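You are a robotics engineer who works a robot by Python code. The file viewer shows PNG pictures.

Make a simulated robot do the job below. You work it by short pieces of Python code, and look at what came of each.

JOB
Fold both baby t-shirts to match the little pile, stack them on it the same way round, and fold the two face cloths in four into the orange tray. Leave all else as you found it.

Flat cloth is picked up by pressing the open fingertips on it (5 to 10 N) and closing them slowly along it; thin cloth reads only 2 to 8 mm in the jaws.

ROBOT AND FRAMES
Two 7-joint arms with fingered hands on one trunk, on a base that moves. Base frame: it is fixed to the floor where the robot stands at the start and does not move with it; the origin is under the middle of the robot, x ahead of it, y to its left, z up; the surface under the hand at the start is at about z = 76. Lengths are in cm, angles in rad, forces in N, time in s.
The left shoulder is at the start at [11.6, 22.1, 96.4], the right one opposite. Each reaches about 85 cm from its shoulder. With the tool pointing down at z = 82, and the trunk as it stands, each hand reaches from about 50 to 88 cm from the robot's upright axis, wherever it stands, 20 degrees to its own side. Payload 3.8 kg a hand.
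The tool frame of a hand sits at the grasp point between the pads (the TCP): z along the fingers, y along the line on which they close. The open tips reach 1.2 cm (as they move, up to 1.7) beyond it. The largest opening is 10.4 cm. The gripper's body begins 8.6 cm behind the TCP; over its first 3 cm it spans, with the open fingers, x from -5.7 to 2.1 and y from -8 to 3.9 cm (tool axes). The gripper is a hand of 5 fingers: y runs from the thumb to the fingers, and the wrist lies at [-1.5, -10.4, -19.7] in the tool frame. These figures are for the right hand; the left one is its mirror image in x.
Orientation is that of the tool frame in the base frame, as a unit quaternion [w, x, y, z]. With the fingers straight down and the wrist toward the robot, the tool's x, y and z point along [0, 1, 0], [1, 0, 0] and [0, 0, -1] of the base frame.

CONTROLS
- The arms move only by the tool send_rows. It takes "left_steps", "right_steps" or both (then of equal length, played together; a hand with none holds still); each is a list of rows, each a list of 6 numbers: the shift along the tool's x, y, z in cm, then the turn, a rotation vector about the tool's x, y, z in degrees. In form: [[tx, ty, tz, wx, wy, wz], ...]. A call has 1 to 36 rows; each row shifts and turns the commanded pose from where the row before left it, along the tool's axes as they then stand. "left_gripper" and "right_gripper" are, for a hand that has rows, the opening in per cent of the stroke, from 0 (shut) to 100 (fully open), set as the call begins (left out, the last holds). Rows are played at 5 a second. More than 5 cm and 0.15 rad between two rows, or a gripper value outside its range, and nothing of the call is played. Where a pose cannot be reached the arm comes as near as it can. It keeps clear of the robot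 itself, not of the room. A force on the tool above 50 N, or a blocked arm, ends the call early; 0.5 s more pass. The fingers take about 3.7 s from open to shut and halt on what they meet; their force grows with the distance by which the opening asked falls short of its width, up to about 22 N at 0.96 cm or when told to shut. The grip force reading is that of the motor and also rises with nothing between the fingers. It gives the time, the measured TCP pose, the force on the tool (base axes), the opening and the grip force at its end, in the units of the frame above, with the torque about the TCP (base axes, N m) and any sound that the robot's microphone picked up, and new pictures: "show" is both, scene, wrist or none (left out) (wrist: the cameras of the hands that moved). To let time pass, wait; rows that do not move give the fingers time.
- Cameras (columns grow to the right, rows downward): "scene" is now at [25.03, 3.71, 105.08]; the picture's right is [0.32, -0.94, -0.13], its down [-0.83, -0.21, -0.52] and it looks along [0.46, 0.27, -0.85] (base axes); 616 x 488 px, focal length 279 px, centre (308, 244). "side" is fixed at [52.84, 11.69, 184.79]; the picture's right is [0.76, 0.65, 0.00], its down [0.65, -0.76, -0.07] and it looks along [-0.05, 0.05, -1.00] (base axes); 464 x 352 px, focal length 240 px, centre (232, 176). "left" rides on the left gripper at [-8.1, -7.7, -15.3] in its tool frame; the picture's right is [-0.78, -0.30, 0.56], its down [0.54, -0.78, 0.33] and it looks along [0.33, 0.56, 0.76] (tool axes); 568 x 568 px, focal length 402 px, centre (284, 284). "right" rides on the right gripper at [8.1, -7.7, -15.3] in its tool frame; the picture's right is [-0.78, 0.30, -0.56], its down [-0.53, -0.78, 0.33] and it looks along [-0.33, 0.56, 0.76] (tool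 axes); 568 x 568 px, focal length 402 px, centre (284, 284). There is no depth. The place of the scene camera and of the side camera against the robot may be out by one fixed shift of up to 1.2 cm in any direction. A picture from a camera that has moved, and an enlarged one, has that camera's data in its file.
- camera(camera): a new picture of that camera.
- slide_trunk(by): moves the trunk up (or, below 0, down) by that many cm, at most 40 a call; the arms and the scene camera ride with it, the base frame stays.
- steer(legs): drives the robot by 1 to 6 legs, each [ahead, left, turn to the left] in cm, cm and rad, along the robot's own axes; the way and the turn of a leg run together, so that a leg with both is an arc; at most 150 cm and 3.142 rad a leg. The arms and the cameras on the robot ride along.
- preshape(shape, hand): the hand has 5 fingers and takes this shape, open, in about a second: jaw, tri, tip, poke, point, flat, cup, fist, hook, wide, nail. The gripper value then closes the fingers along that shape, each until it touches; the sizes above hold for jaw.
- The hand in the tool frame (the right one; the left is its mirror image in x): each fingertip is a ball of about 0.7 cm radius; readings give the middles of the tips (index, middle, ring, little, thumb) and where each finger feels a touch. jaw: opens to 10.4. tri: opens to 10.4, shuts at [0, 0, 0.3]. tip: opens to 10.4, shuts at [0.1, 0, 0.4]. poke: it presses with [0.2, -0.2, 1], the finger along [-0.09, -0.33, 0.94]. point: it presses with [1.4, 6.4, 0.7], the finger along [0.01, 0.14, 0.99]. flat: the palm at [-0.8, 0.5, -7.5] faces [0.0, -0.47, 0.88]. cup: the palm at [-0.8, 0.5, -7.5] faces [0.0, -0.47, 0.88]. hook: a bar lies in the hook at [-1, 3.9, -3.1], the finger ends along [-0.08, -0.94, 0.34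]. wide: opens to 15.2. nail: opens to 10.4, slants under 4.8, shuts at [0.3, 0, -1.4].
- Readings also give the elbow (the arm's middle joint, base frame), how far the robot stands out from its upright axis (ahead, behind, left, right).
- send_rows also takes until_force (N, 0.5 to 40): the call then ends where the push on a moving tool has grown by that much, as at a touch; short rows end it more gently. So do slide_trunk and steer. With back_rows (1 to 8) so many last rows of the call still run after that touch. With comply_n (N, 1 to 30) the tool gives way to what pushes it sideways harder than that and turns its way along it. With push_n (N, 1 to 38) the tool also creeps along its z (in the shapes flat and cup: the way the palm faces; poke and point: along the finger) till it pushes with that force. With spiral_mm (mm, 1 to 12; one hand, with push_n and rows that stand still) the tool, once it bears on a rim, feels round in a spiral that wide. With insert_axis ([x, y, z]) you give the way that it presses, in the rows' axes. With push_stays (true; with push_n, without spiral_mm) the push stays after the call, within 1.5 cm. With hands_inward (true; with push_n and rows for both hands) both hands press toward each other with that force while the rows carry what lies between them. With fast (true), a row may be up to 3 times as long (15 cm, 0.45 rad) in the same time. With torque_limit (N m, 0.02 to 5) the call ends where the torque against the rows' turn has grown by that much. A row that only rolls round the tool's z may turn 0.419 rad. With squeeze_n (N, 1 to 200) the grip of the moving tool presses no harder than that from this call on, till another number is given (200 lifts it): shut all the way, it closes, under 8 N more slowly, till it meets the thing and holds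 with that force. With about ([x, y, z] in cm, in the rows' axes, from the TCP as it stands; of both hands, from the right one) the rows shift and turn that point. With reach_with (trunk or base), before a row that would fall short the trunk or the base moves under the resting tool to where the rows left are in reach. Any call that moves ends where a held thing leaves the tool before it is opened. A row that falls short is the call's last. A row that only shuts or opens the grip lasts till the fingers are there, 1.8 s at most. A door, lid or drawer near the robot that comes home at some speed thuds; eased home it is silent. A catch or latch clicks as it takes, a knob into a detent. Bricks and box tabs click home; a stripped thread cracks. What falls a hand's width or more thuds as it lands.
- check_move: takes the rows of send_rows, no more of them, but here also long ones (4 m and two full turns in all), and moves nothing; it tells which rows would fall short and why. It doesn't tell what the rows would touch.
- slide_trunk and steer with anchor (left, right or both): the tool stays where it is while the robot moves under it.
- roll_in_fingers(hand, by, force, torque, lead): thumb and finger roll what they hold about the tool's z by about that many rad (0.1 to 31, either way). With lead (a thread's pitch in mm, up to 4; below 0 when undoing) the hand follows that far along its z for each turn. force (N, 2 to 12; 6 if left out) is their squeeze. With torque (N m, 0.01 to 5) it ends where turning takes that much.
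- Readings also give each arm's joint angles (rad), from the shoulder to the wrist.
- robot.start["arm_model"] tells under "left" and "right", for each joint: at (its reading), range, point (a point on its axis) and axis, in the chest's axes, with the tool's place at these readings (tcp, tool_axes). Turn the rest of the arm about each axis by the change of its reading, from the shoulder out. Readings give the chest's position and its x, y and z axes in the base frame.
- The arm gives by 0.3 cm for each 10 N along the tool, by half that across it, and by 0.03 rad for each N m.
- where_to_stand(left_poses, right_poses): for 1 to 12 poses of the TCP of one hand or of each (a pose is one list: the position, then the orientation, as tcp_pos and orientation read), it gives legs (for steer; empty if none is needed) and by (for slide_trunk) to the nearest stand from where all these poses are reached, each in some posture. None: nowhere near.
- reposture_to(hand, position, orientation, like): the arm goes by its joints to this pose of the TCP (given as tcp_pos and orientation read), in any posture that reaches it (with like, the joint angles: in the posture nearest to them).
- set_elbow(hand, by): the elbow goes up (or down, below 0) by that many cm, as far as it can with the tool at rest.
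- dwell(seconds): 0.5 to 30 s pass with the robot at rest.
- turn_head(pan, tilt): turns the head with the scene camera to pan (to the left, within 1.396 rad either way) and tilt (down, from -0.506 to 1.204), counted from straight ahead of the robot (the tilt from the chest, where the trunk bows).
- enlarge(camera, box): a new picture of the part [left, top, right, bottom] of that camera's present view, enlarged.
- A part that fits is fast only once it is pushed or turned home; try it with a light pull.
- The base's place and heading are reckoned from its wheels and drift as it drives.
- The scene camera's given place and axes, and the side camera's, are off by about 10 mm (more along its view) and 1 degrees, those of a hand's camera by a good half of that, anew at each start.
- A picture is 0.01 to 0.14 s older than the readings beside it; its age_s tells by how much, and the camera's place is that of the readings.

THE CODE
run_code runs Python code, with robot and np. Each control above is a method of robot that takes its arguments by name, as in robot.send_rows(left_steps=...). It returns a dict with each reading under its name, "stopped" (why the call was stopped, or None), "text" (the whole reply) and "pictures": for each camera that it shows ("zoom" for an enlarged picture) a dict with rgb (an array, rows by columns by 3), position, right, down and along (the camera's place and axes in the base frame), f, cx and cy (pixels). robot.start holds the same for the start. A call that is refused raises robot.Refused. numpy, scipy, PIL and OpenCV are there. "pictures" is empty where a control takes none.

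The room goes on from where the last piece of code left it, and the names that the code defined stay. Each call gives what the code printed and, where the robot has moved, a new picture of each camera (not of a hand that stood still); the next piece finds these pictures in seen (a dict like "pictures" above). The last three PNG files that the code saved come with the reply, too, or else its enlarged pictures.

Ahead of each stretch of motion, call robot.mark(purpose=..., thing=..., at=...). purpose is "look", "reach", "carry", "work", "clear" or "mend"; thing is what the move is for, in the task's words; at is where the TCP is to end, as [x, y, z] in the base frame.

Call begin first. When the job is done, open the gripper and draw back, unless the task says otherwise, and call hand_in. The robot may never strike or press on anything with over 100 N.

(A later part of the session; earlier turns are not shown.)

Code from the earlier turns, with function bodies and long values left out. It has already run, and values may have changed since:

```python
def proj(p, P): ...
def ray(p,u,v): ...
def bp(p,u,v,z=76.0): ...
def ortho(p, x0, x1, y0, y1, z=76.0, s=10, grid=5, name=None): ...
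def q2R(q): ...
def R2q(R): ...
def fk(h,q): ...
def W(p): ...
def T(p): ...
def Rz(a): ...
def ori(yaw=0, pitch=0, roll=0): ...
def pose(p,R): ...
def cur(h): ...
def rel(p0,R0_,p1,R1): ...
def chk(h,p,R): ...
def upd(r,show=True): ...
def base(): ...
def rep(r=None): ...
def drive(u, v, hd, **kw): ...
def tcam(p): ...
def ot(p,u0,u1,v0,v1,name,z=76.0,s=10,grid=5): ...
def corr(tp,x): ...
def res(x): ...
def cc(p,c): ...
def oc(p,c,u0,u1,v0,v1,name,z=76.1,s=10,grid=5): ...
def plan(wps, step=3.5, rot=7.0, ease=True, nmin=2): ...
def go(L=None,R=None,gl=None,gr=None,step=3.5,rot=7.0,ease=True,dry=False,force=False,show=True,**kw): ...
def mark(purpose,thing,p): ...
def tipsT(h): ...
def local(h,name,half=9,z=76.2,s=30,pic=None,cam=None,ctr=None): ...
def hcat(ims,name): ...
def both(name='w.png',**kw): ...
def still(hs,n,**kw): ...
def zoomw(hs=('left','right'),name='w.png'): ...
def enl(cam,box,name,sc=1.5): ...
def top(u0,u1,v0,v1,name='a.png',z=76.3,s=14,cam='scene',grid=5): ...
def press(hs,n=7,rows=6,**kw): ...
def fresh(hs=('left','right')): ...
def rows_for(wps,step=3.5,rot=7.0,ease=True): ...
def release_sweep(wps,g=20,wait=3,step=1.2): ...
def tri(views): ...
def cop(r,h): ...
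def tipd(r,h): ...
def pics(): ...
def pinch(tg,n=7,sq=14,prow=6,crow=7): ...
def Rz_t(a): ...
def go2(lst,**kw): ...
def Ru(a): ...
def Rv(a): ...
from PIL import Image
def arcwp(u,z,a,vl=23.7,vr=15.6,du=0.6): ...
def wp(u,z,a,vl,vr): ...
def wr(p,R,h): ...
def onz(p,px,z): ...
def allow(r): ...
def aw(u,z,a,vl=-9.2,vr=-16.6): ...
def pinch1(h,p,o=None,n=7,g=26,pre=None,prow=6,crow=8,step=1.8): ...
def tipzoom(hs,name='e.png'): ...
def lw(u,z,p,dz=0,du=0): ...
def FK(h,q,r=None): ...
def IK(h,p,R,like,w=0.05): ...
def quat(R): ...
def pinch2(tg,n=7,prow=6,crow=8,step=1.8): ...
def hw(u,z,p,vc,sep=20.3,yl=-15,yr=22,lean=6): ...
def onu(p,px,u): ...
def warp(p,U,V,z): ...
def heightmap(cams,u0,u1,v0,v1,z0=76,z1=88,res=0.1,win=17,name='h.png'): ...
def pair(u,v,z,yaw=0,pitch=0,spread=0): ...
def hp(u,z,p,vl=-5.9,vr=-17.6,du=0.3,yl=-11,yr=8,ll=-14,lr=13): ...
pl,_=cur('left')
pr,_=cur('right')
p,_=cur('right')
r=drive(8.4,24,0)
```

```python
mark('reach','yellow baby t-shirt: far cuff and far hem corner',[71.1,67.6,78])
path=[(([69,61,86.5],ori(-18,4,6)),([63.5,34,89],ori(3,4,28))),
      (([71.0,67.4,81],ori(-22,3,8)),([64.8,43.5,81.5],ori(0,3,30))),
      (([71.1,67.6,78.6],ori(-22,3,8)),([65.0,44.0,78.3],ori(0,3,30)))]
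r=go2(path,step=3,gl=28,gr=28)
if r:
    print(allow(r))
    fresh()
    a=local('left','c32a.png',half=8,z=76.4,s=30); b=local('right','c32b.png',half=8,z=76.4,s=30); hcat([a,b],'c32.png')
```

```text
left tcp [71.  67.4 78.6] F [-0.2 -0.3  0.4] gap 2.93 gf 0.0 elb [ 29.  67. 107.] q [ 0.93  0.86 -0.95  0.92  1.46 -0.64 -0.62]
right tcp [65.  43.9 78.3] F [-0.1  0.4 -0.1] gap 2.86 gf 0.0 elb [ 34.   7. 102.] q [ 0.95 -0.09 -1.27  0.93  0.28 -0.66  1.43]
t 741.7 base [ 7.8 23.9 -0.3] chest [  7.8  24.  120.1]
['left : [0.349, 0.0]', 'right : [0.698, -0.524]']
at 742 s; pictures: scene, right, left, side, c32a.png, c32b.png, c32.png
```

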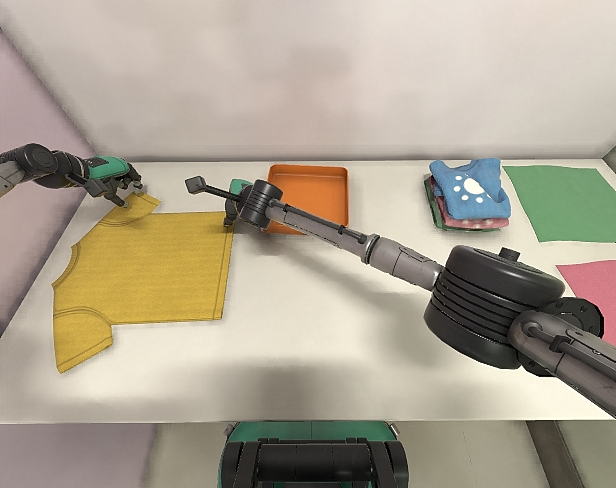

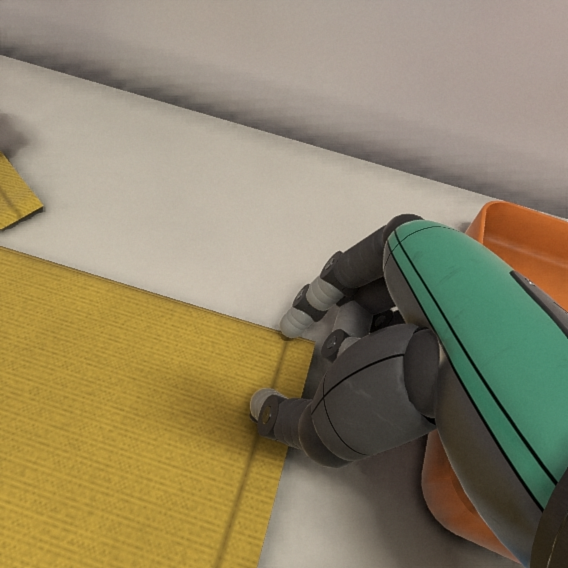

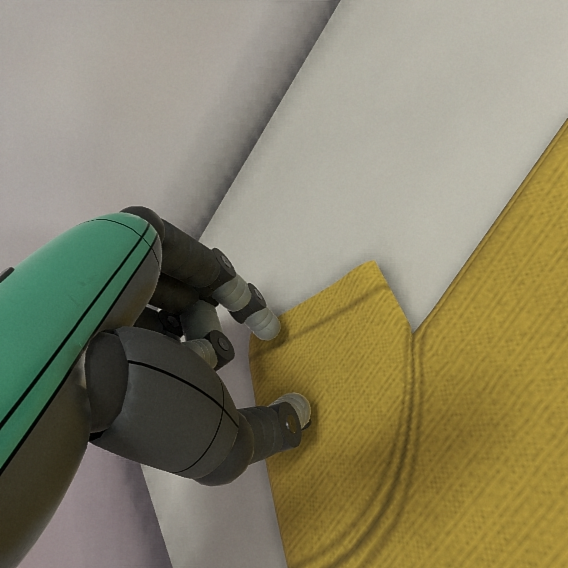

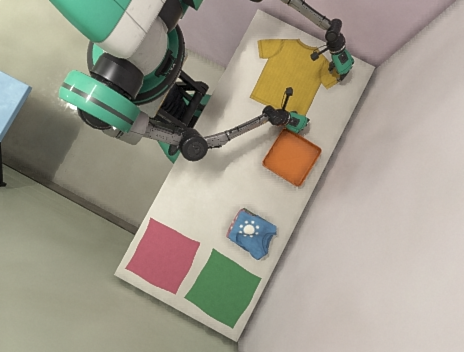

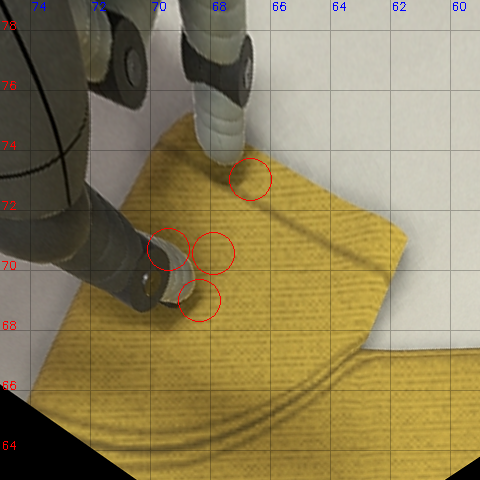

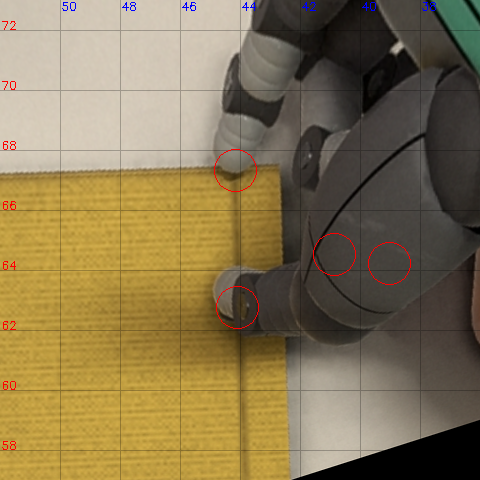

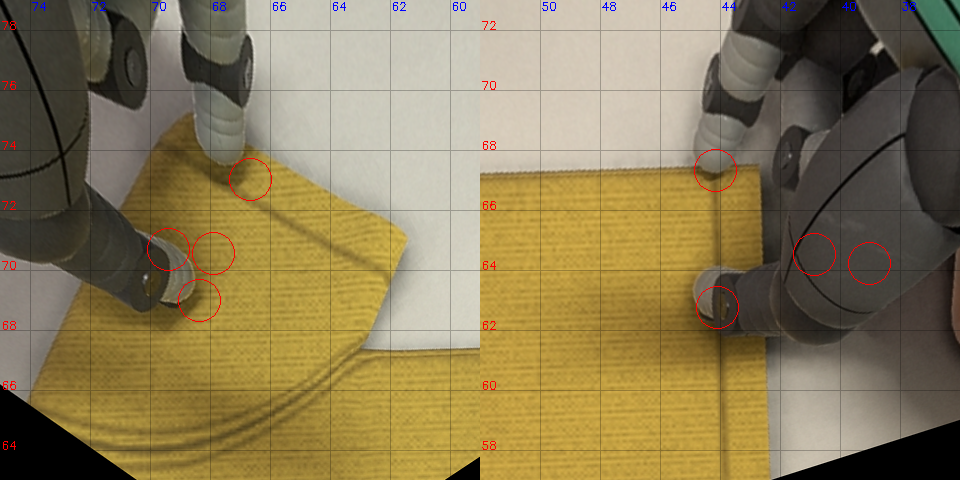

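```python
r=pinch2({'left':[([71.0,67.2,77.9],ori(-20,3,6))],'right':[([64.4,44.1,77.7],ori(0,2,30))]},n=6,prow=5,crow=8)
fresh()
a=local('left','c33a.png',half=8,z=76.4,s=30); b=local('right','c33b.png',half=8,z=76.4,s=30); hcat([a,b],'c33.png')
z=top(24,86,30,88,'c33c.png',cam='scene',s=13,z=76.4)
```

```text
['left : [0.349, 0.0]', 'right : [0.698, -1.047]']
left pressed [71.1 67.3 77.6] [0.9, -2.9, 7.9] 2.77
right pressed [64.4 44.4 77.5] [-0.8, -0.4, 5.0] 2.99
left shut d [1.28 6.31] gap 0.0 gf 22.2 [71.1 67.3 77.6] 747.6
right shut d [0.9  6.45] gap 0.0 gf 22.2 [64.3 44.6 77.4] 747.6
at 748 s; pictures: scene, right, left, side, c33b.png, c33.png, c33c.png
```

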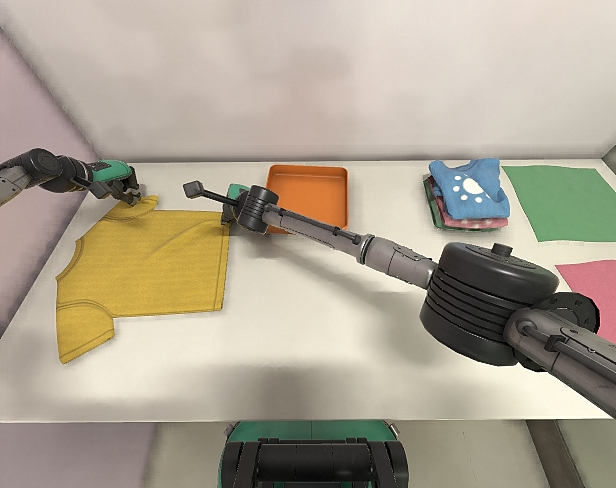

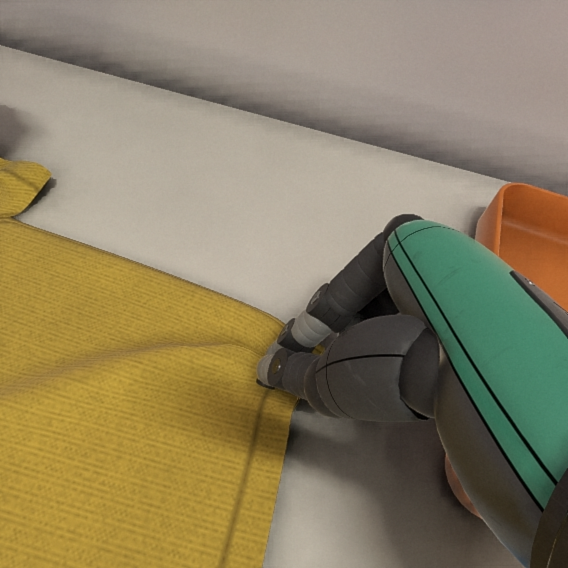

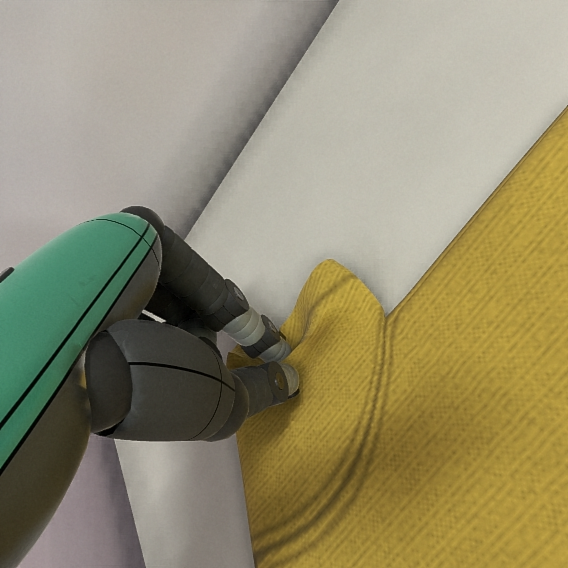

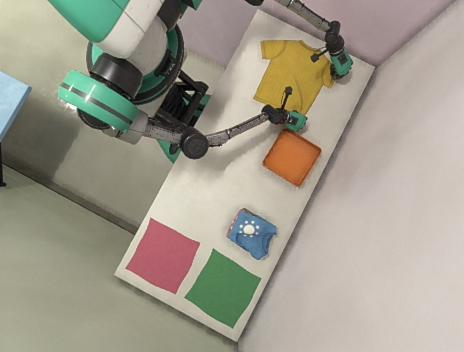

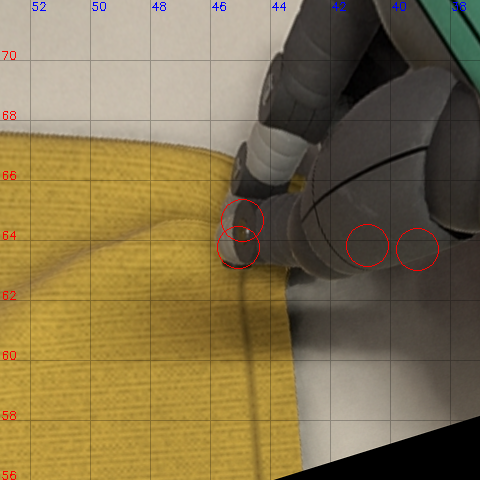

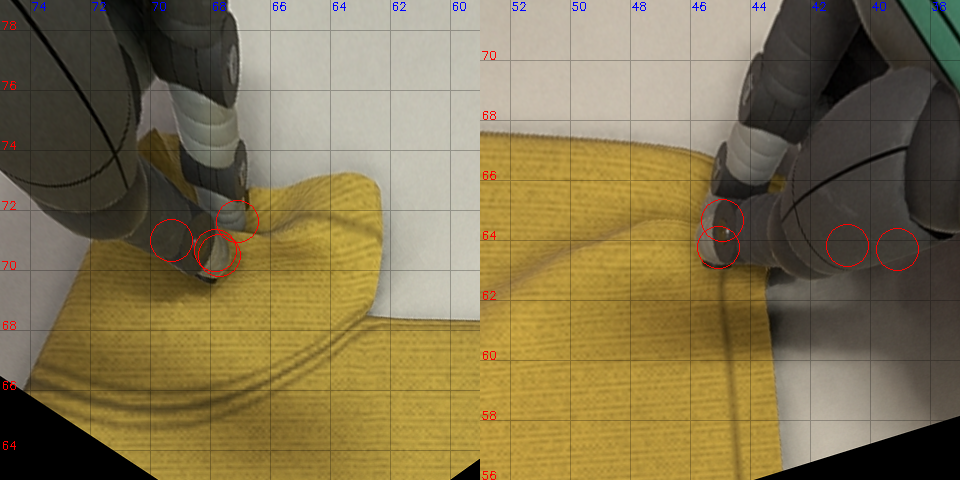

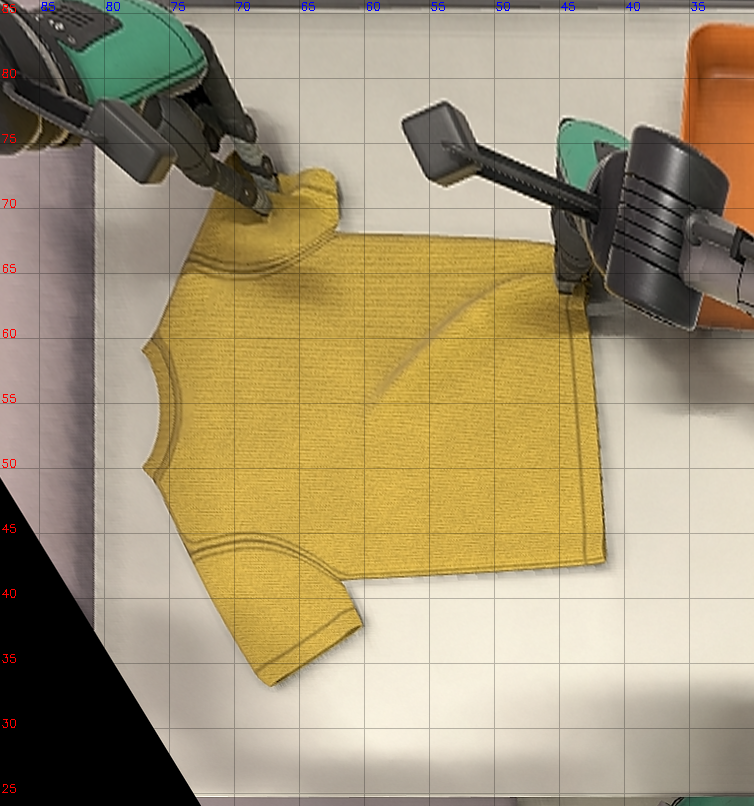

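```python
mark('work','yellow baby t-shirt: fold the far side in',[54,67.3,80.3])
r=go2([(([70.8,67.3,79.6],ori(-19,6,6)),([64.2,44.6,79.2],ori(0,5,28)))],step=0.9)
print(tipd(r,'left'),tipd(r,'right'))
fresh()
a=local('left','c34a.png',half=8,z=76.4,s=30); b=local('right','c34b.png',half=8,z=76.4,s=30); hcat([a,b],'c34.png')
```

```text
left tcp [70.8 67.2 79.2] F [-0.3  0.2  0. ] gap 0.0 gf 22.1 elb [ 28.  67. 107.] q [ 0.89  0.89 -0.92  0.97  1.49 -0.6  -0.58]
right tcp [64.3 44.6 78.7] F [-0.4  0.6 -0.6] gap 0.0 gf 20.3 elb [ 36.   7. 104.] q [ 1.06 -0.09 -1.49  0.96  0.3  -0.7   1.63]
t 748.9 base [ 7.8 23.9 -0.3] chest [  7.8  24.1 120.1]
[1.28 6.31] [0.91 6.38]
at 749 s; pictures: scene, right, left, side, c34a.png, c34b.png, c34.png
```

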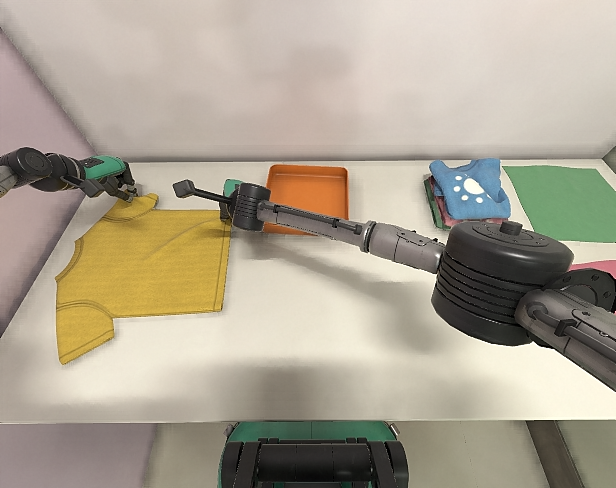

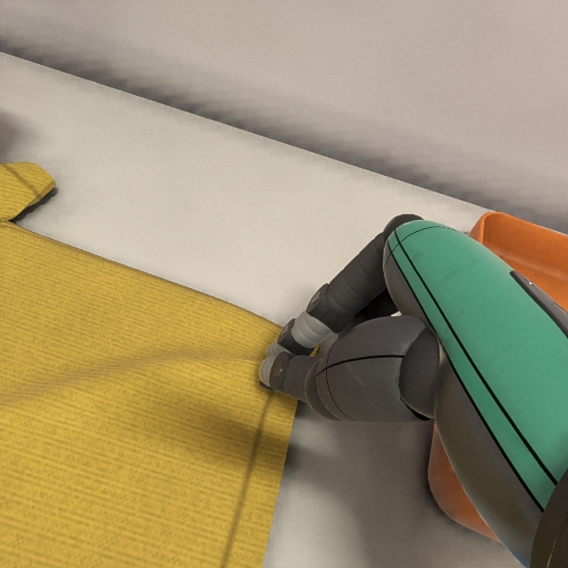

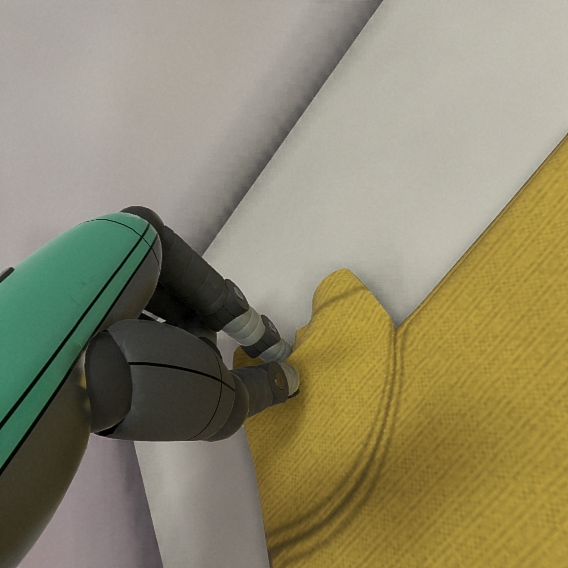

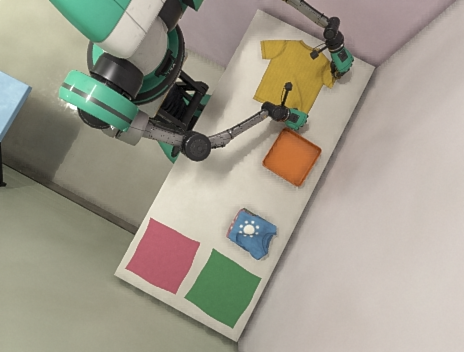

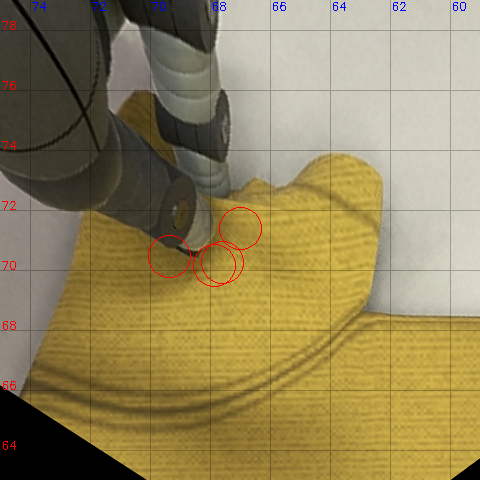

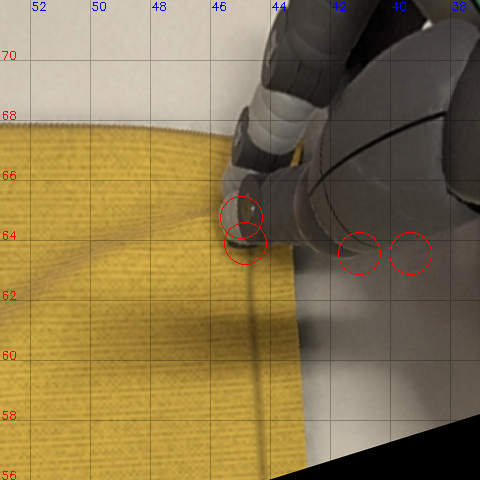

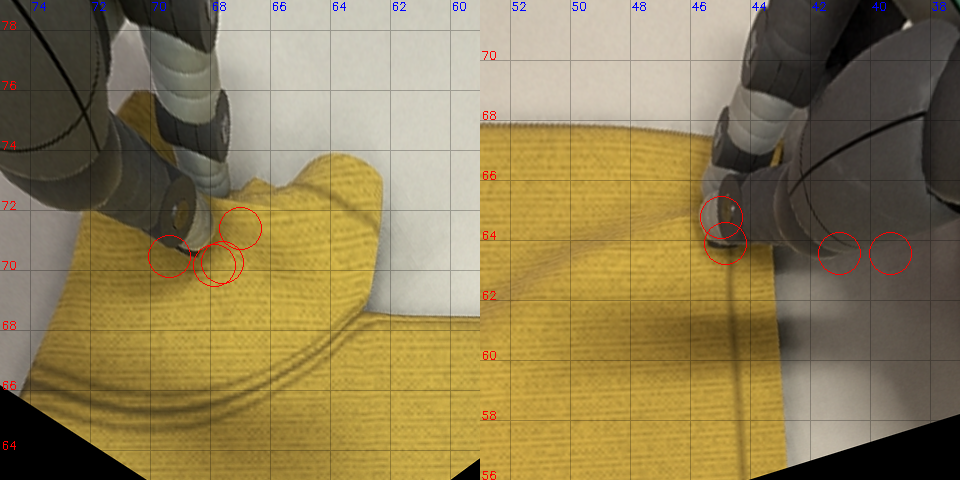

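```python
mark('mend','yellow baby t-shirt: far hem corner',[64.3,45,77.4])
r=go(R=[([64.3,44.5,78.8],ori(0,2,27)),([64.3,44.5,78.5],ori(0,0,26))],gr=32,step=0.3,show=False)
r=still(['right'],2)
print(r['right_finger_gap'],tipsT('right')[[0,4]].round(1))
r=pinch1('right',[64.3,44.7,77.8],ori(0,0,26),n=7,g=32,prow=5,crow=9)
fresh()
b=local('right','c35b.png',half=8,z=76.4,s=30)
```

```text
3.4 [[66.7 44.8 78.2]
 [61.7 44.8 78.3]]
right pressed [64.4 44.9 77.4] [-1.9, -0.9, 6.2] 3.35 ['right : [0.524, -0.524]']
right shut d [1.52 6.56] gap 0.0 gf 22.2 [64.3 45.1 77.4] 756.5
at 757 s; pictures: scene, right, side, c35b.png
```

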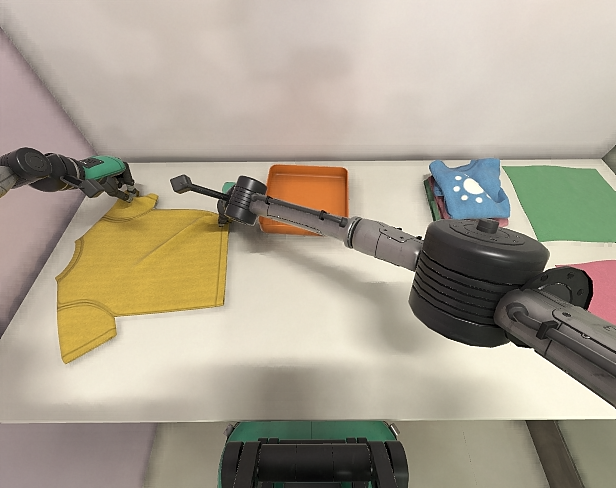

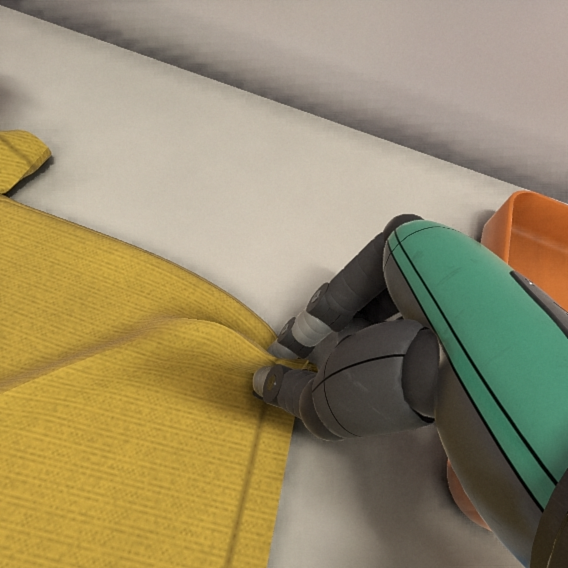

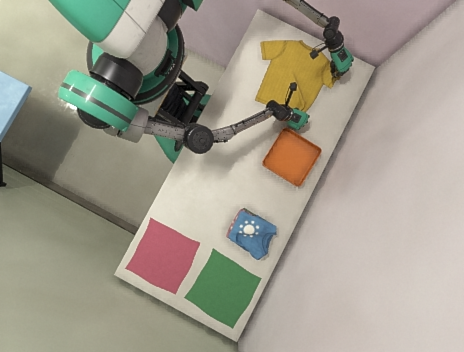

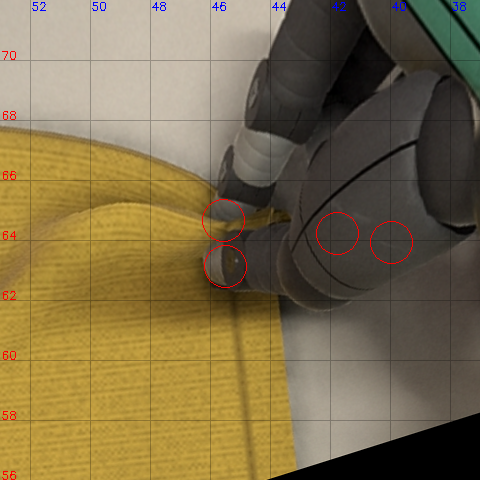

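```python
z=top(28,80,36,84,'c36a.png',cam='side',s=18,z=76.4,grid=2)
z=top(28,80,36,84,'c36b.png',cam='scene',s=18,z=76.4,grid=2)
```

```text
at 757 s; pictures: c36a.png, c36b.png
```

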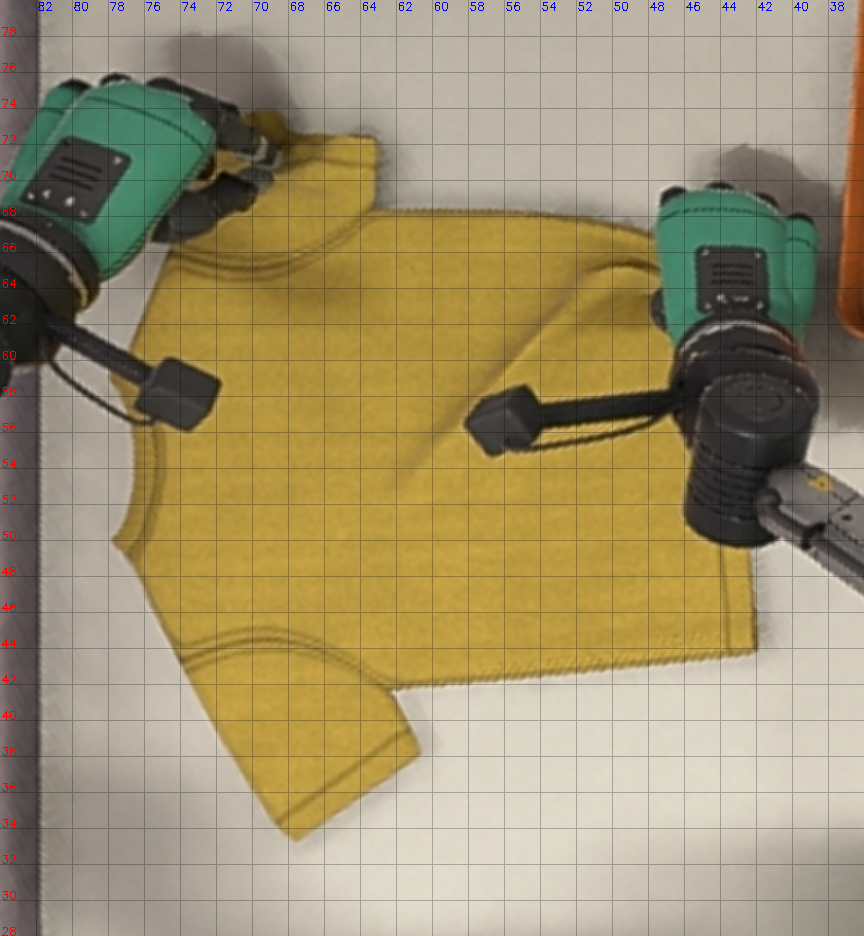

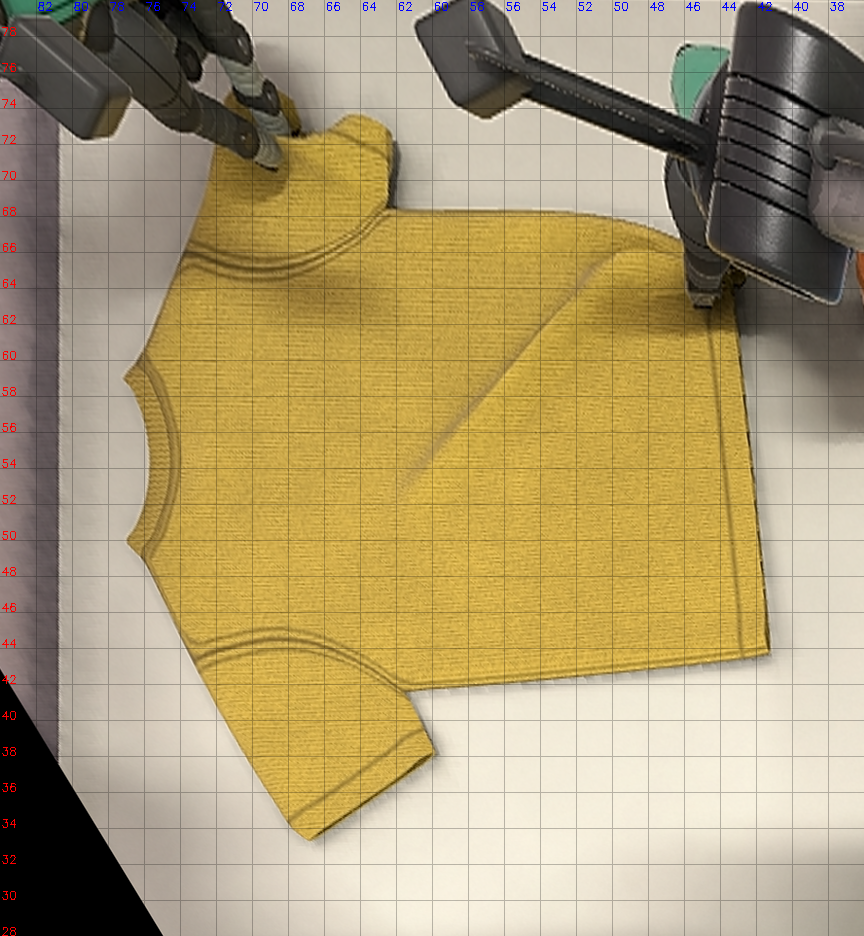

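```python
mark('work','yellow baby t-shirt: fold the far side in',[54.5,67.5,81])
path=[(([69.0,67.3,82.6],ori(-16,10,8)),([64.1,44.8,78.6],ori(0,6,25))),
      (([65.5,67.4,85.0],ori(-11,18,10)),([63.5,44.5,79.6],ori(0,14,23))),
      (([61.5,67.5,85.6],ori(-6,26,12)),([62.6,44.3,80.2],ori(0,23,21))),
      (([57.3,67.6,84.2],ori(-2,33,14)),([61.5,44.2,80.3],ori(0,31,19))),
      (([55.0,67.6,81.5],ori(0,38,15)),([60.6,44.2,80.0],ori(0,38,18)))]
r=go2(path,step=1.5)
print(tipd(r,'left'),tipd(r,'right'))
z=top(28,80,36,84,'c37a.png',cam='side',s=16,z=76.4,grid=2)
z=top(28,80,36,84,'c37b.png',cam='scene',s=16,z=76.4,grid=2)
```

```text
left tcp [55.1 67.6 81.4] F [ 0.1 -0.6  0.4] gap 0.0 gf 22.1 elb [  4.  67. 101.] q [-0.46  0.8   0.08  1.88 -0.82 -0.38  1.46]
right tcp [60.6 44.1 79.7] F [-0.8  1.4 -0.4] gap 0.0 gf 9.6 elb [32.  7. 99.] q [ 0.87 -0.09 -1.63  1.12 -0.64 -1.05  2.03]
t 760.0 base [ 7.8 23.9 -0.3] chest [  7.8  24.1 120.1]
[1.35 6.31] [1.53 6.39]
at 760 s; pictures: scene, right, left, side, c37a.png, c37b.png
```

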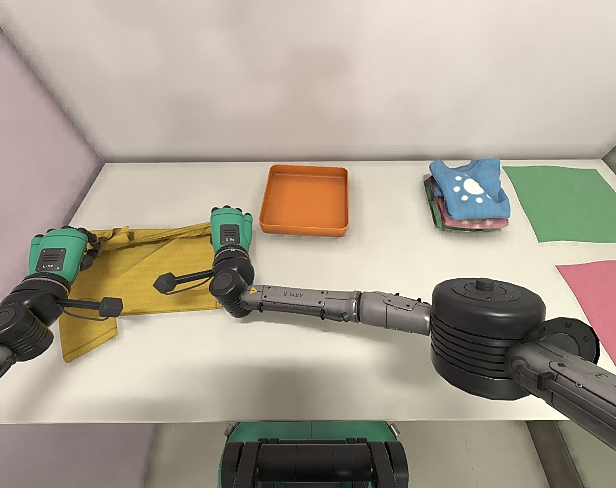

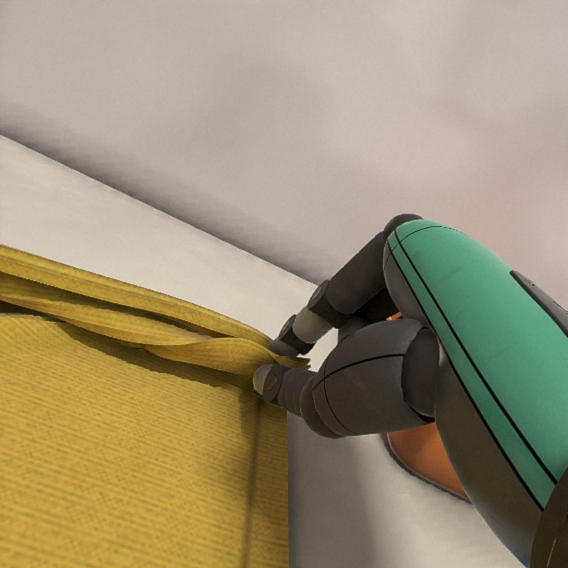

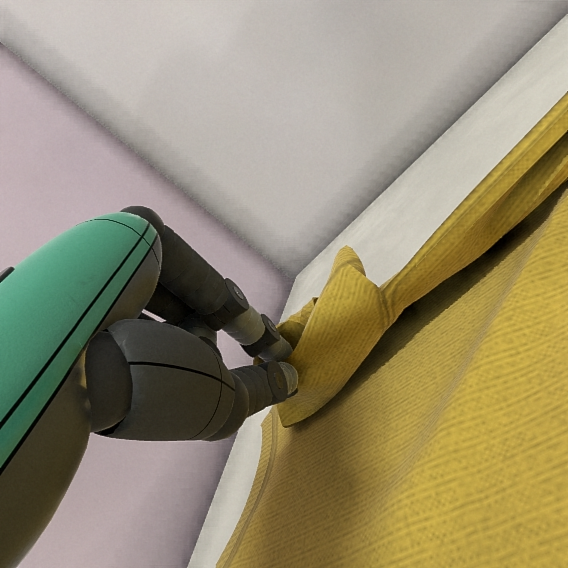

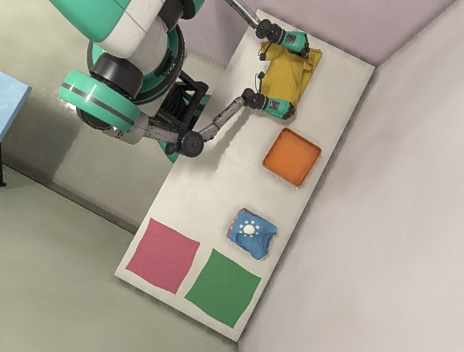

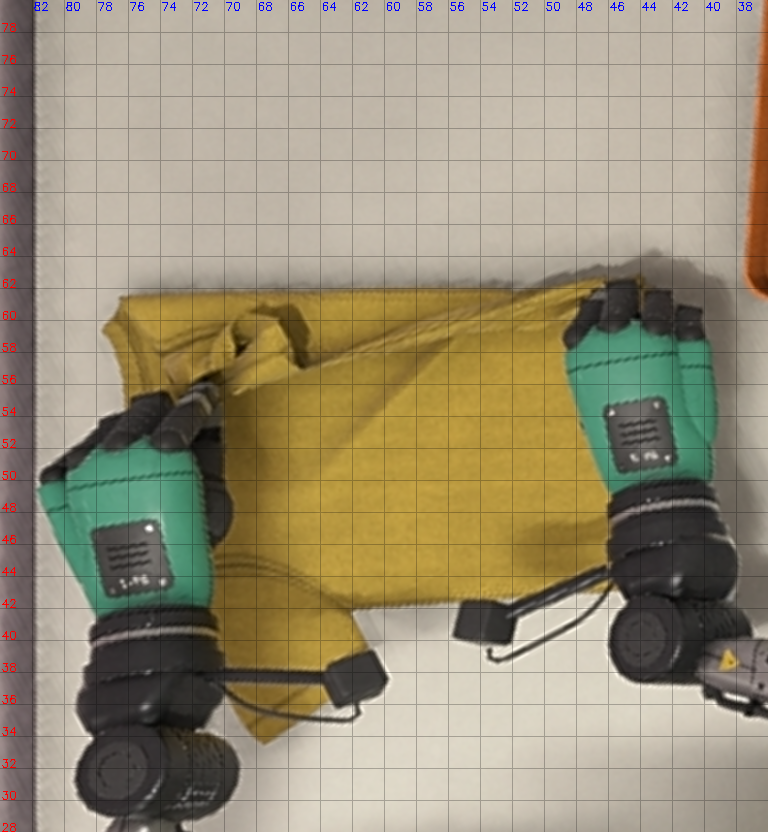

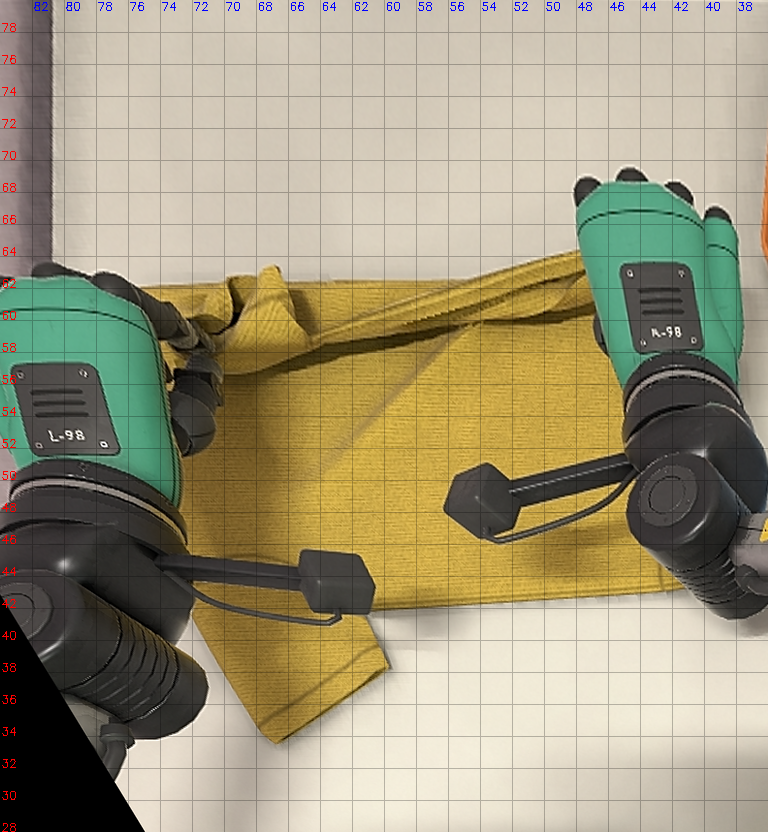

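```python
r=go2([(([54.2,67.6,79.4],ori(0,30,15)),([59.2,44.2,78.6],ori(0,27,18)))],step=0.9,show=False)
print(r['left_ft_force'],r['right_ft_force'])
mark('clear','yellow baby t-shirt: far flap',[50,62,88])
r=release_sweep({'left':[([53.6,67.6,81.5],ori(0,28,15)),([52,66,86],ori(2,20,14)),([51,63,89],ori(4,14,12))],
                 'right':[([58.6,44.0,80.6],ori(0,26,18)),([56.5,42,84],ori(0,20,20)),([53,38,87],ori(0,12,22))]},g=32,wait=4,step=1.8)
z=top(28,80,36,84,'c38a.png',cam='side',s=16,z=76.4,grid=2)
z=top(28,80,36,84,'c38b.png',cam='scene',s=16,z=76.4,grid=2)
```

```text
[0.1, -0.4, 0.7] [-0.7, 0.9, 0.0]
left tcp [51. 63. 89.] F [0.4 0.2 0.3] gap 3.47 gf 0.1 elb [  9.  75. 114.] q [-0.83  1.32  0.49  2.28  0.26 -0.9   1.04]
right tcp [53.  37.9 87. ] F [-0.4  0.7 -0.5] gap 3.62 gf 0.1 elb [ 33.  -3. 100.] q [ 0.89  0.26 -1.39  1.83  0.01 -1.26  1.63]
t 765.4 base [ 7.8 23.9 -0.3] chest [  7.8  24.  120.1]
at 765 s; pictures: scene, right, left, side, c38a.png, c38b.png
```

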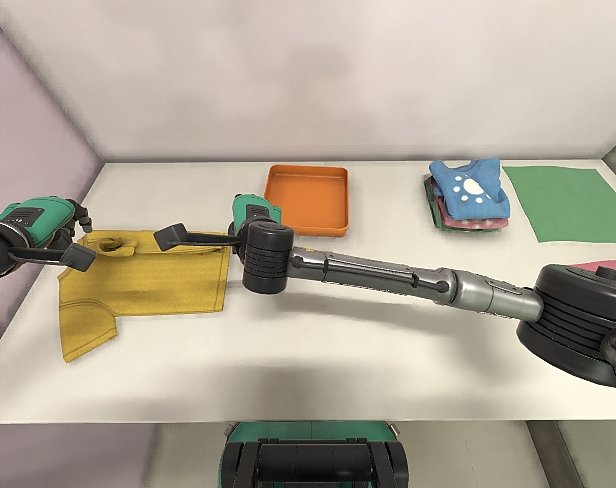

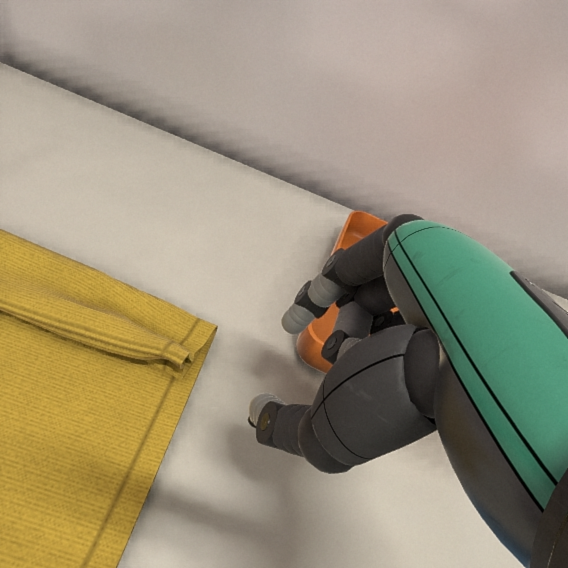

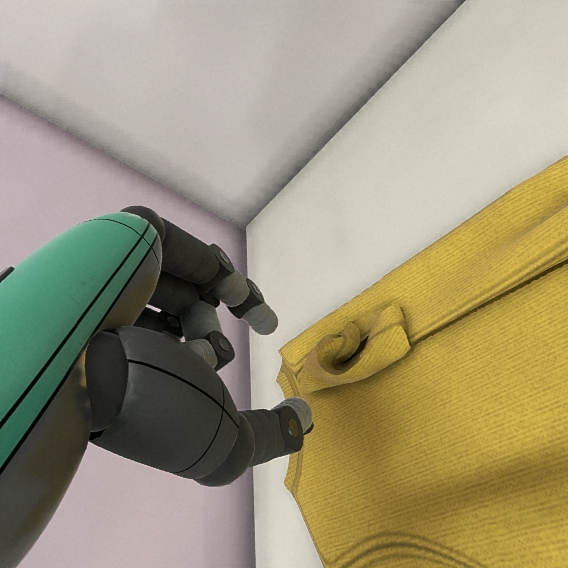

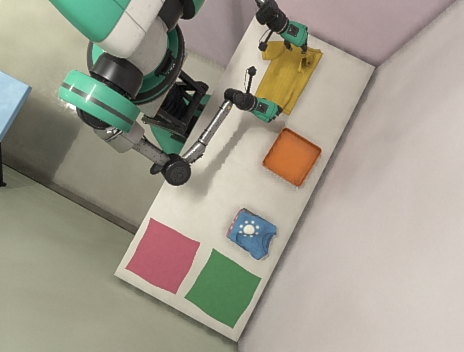

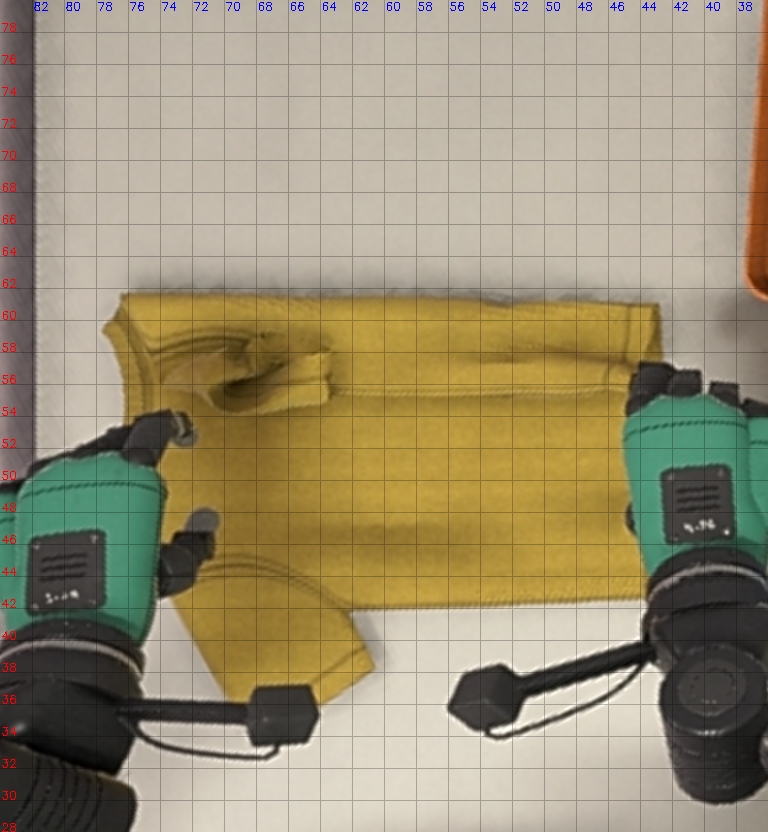

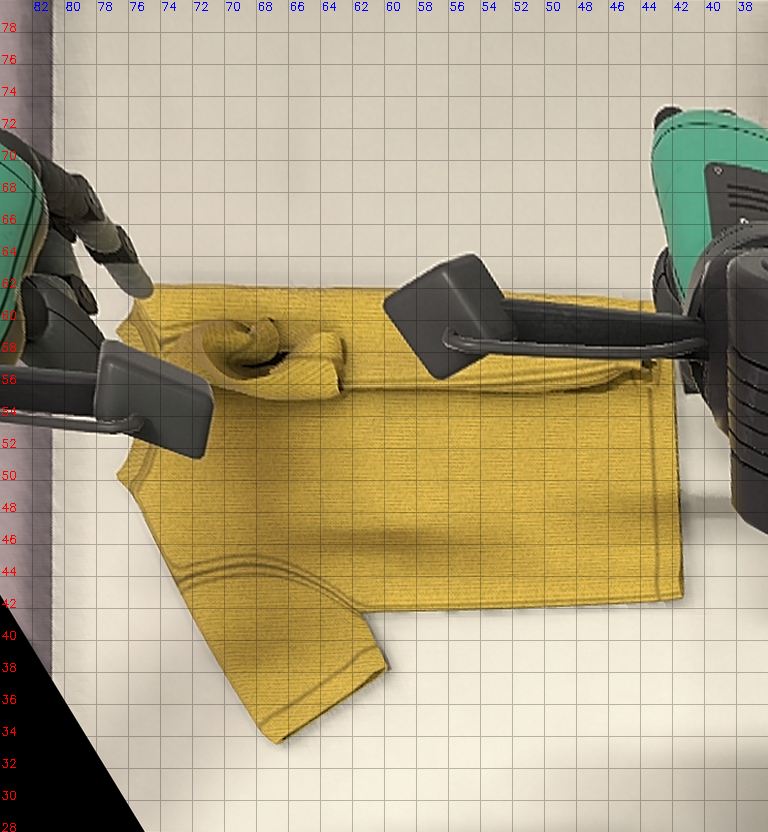

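```python
a=robot.enlarge(camera='left',box=[260,270,460,430])['pictures']['zoom']; Image.fromarray(a['rgb']).save('c39a.png')
b=robot.enlarge(camera='scene',box=[70,220,160,270])['pictures']['zoom']; Image.fromarray(b['rgb']).save('c39b.png')
z=top(50,64,60,78,'c39c.png',cam='side',s=40,z=78,grid=2)
```

```text
at 765 s; pictures: c39a.png, c39b.png, c39c.png
```

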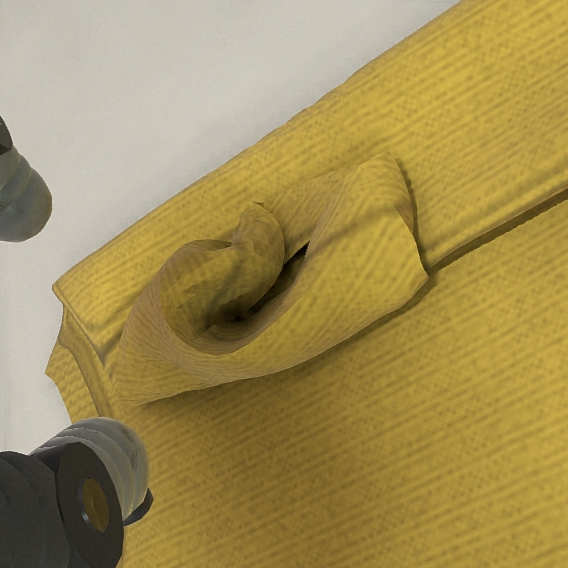

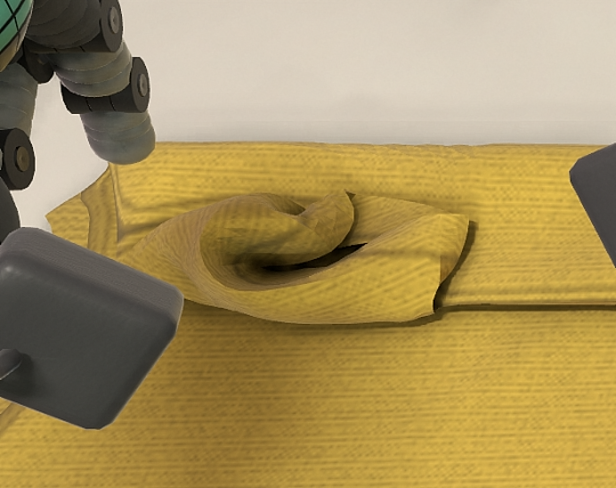

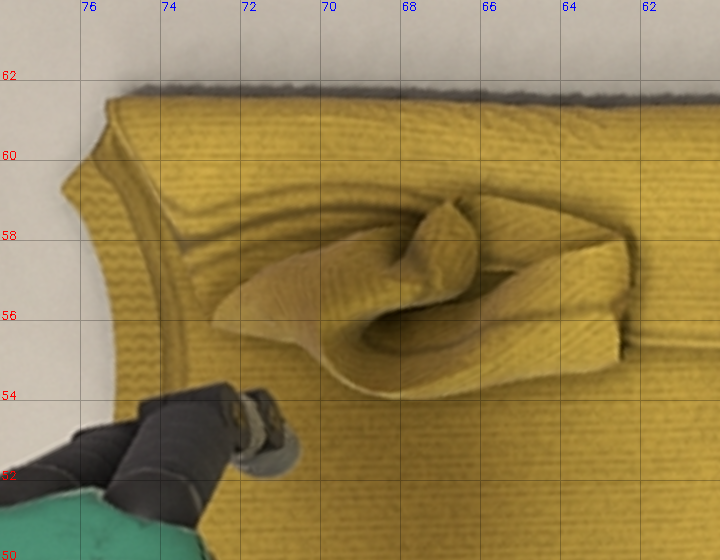

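```python
mark('work','yellow baby t-shirt: lay the far sleeve flat',[46,66,79.3])
r=drive(1.0,23.3,0)
r=go(L=[([53,65.5,86],ori(0,0,8)),([57.6,66.8,81.5],ori(0,-9,6)),([57.4,66.8,79.4],ori(0,-10,6))],gl=45,step=2.2)
print(tipsT('left')[[0,4]].round(1))
z=top(40,68,56,82,'c40a.png',cam='scene',s=24,z=78,grid=2)
```

```text
left tcp [44.  62.7 88.9] F [ 0.2 -0.1  0.1] gap 3.47 gf 0.0 elb [  2.  74. 114.] q [-0.83  1.32  0.49  2.29  0.25 -0.9   1.04]
right tcp [46.2 37.7 86.9] F [-0.4  0.6 -0.3] gap 3.62 gf 0.0 elb [ 26.  -3. 100.] q [ 0.89  0.26 -1.39  1.83  0.   -1.26  1.63]
t 767.1 base [ 1.3 23.5  0.2] chest [  1.1  23.5 120.1]
left tcp [57.2 66.7 79.5] F [0.  0.2 0.4] gap 4.52 gf 0.0 elb [ 27.  64. 124.] q [-1.15  2.44  0.24  1.28  2.12 -0.25  0.22]
right tcp [46.1 37.7 87. ] F [-0.5  0.7 -0.3] gap 3.62 gf 0.1 elb [ 26.  -3. 100.] q [ 0.89  0.26 -1.39  1.84  0.01 -1.27  1.63]
t 770.0 base [ 1.3 23.5  0.2] chest [  1.   23.5 119.9]
[[60.1 66.7 78.6]
 [54.1 66.7 79.8]]
at 770 s; pictures: scene, right, left, side, c40a.png
```

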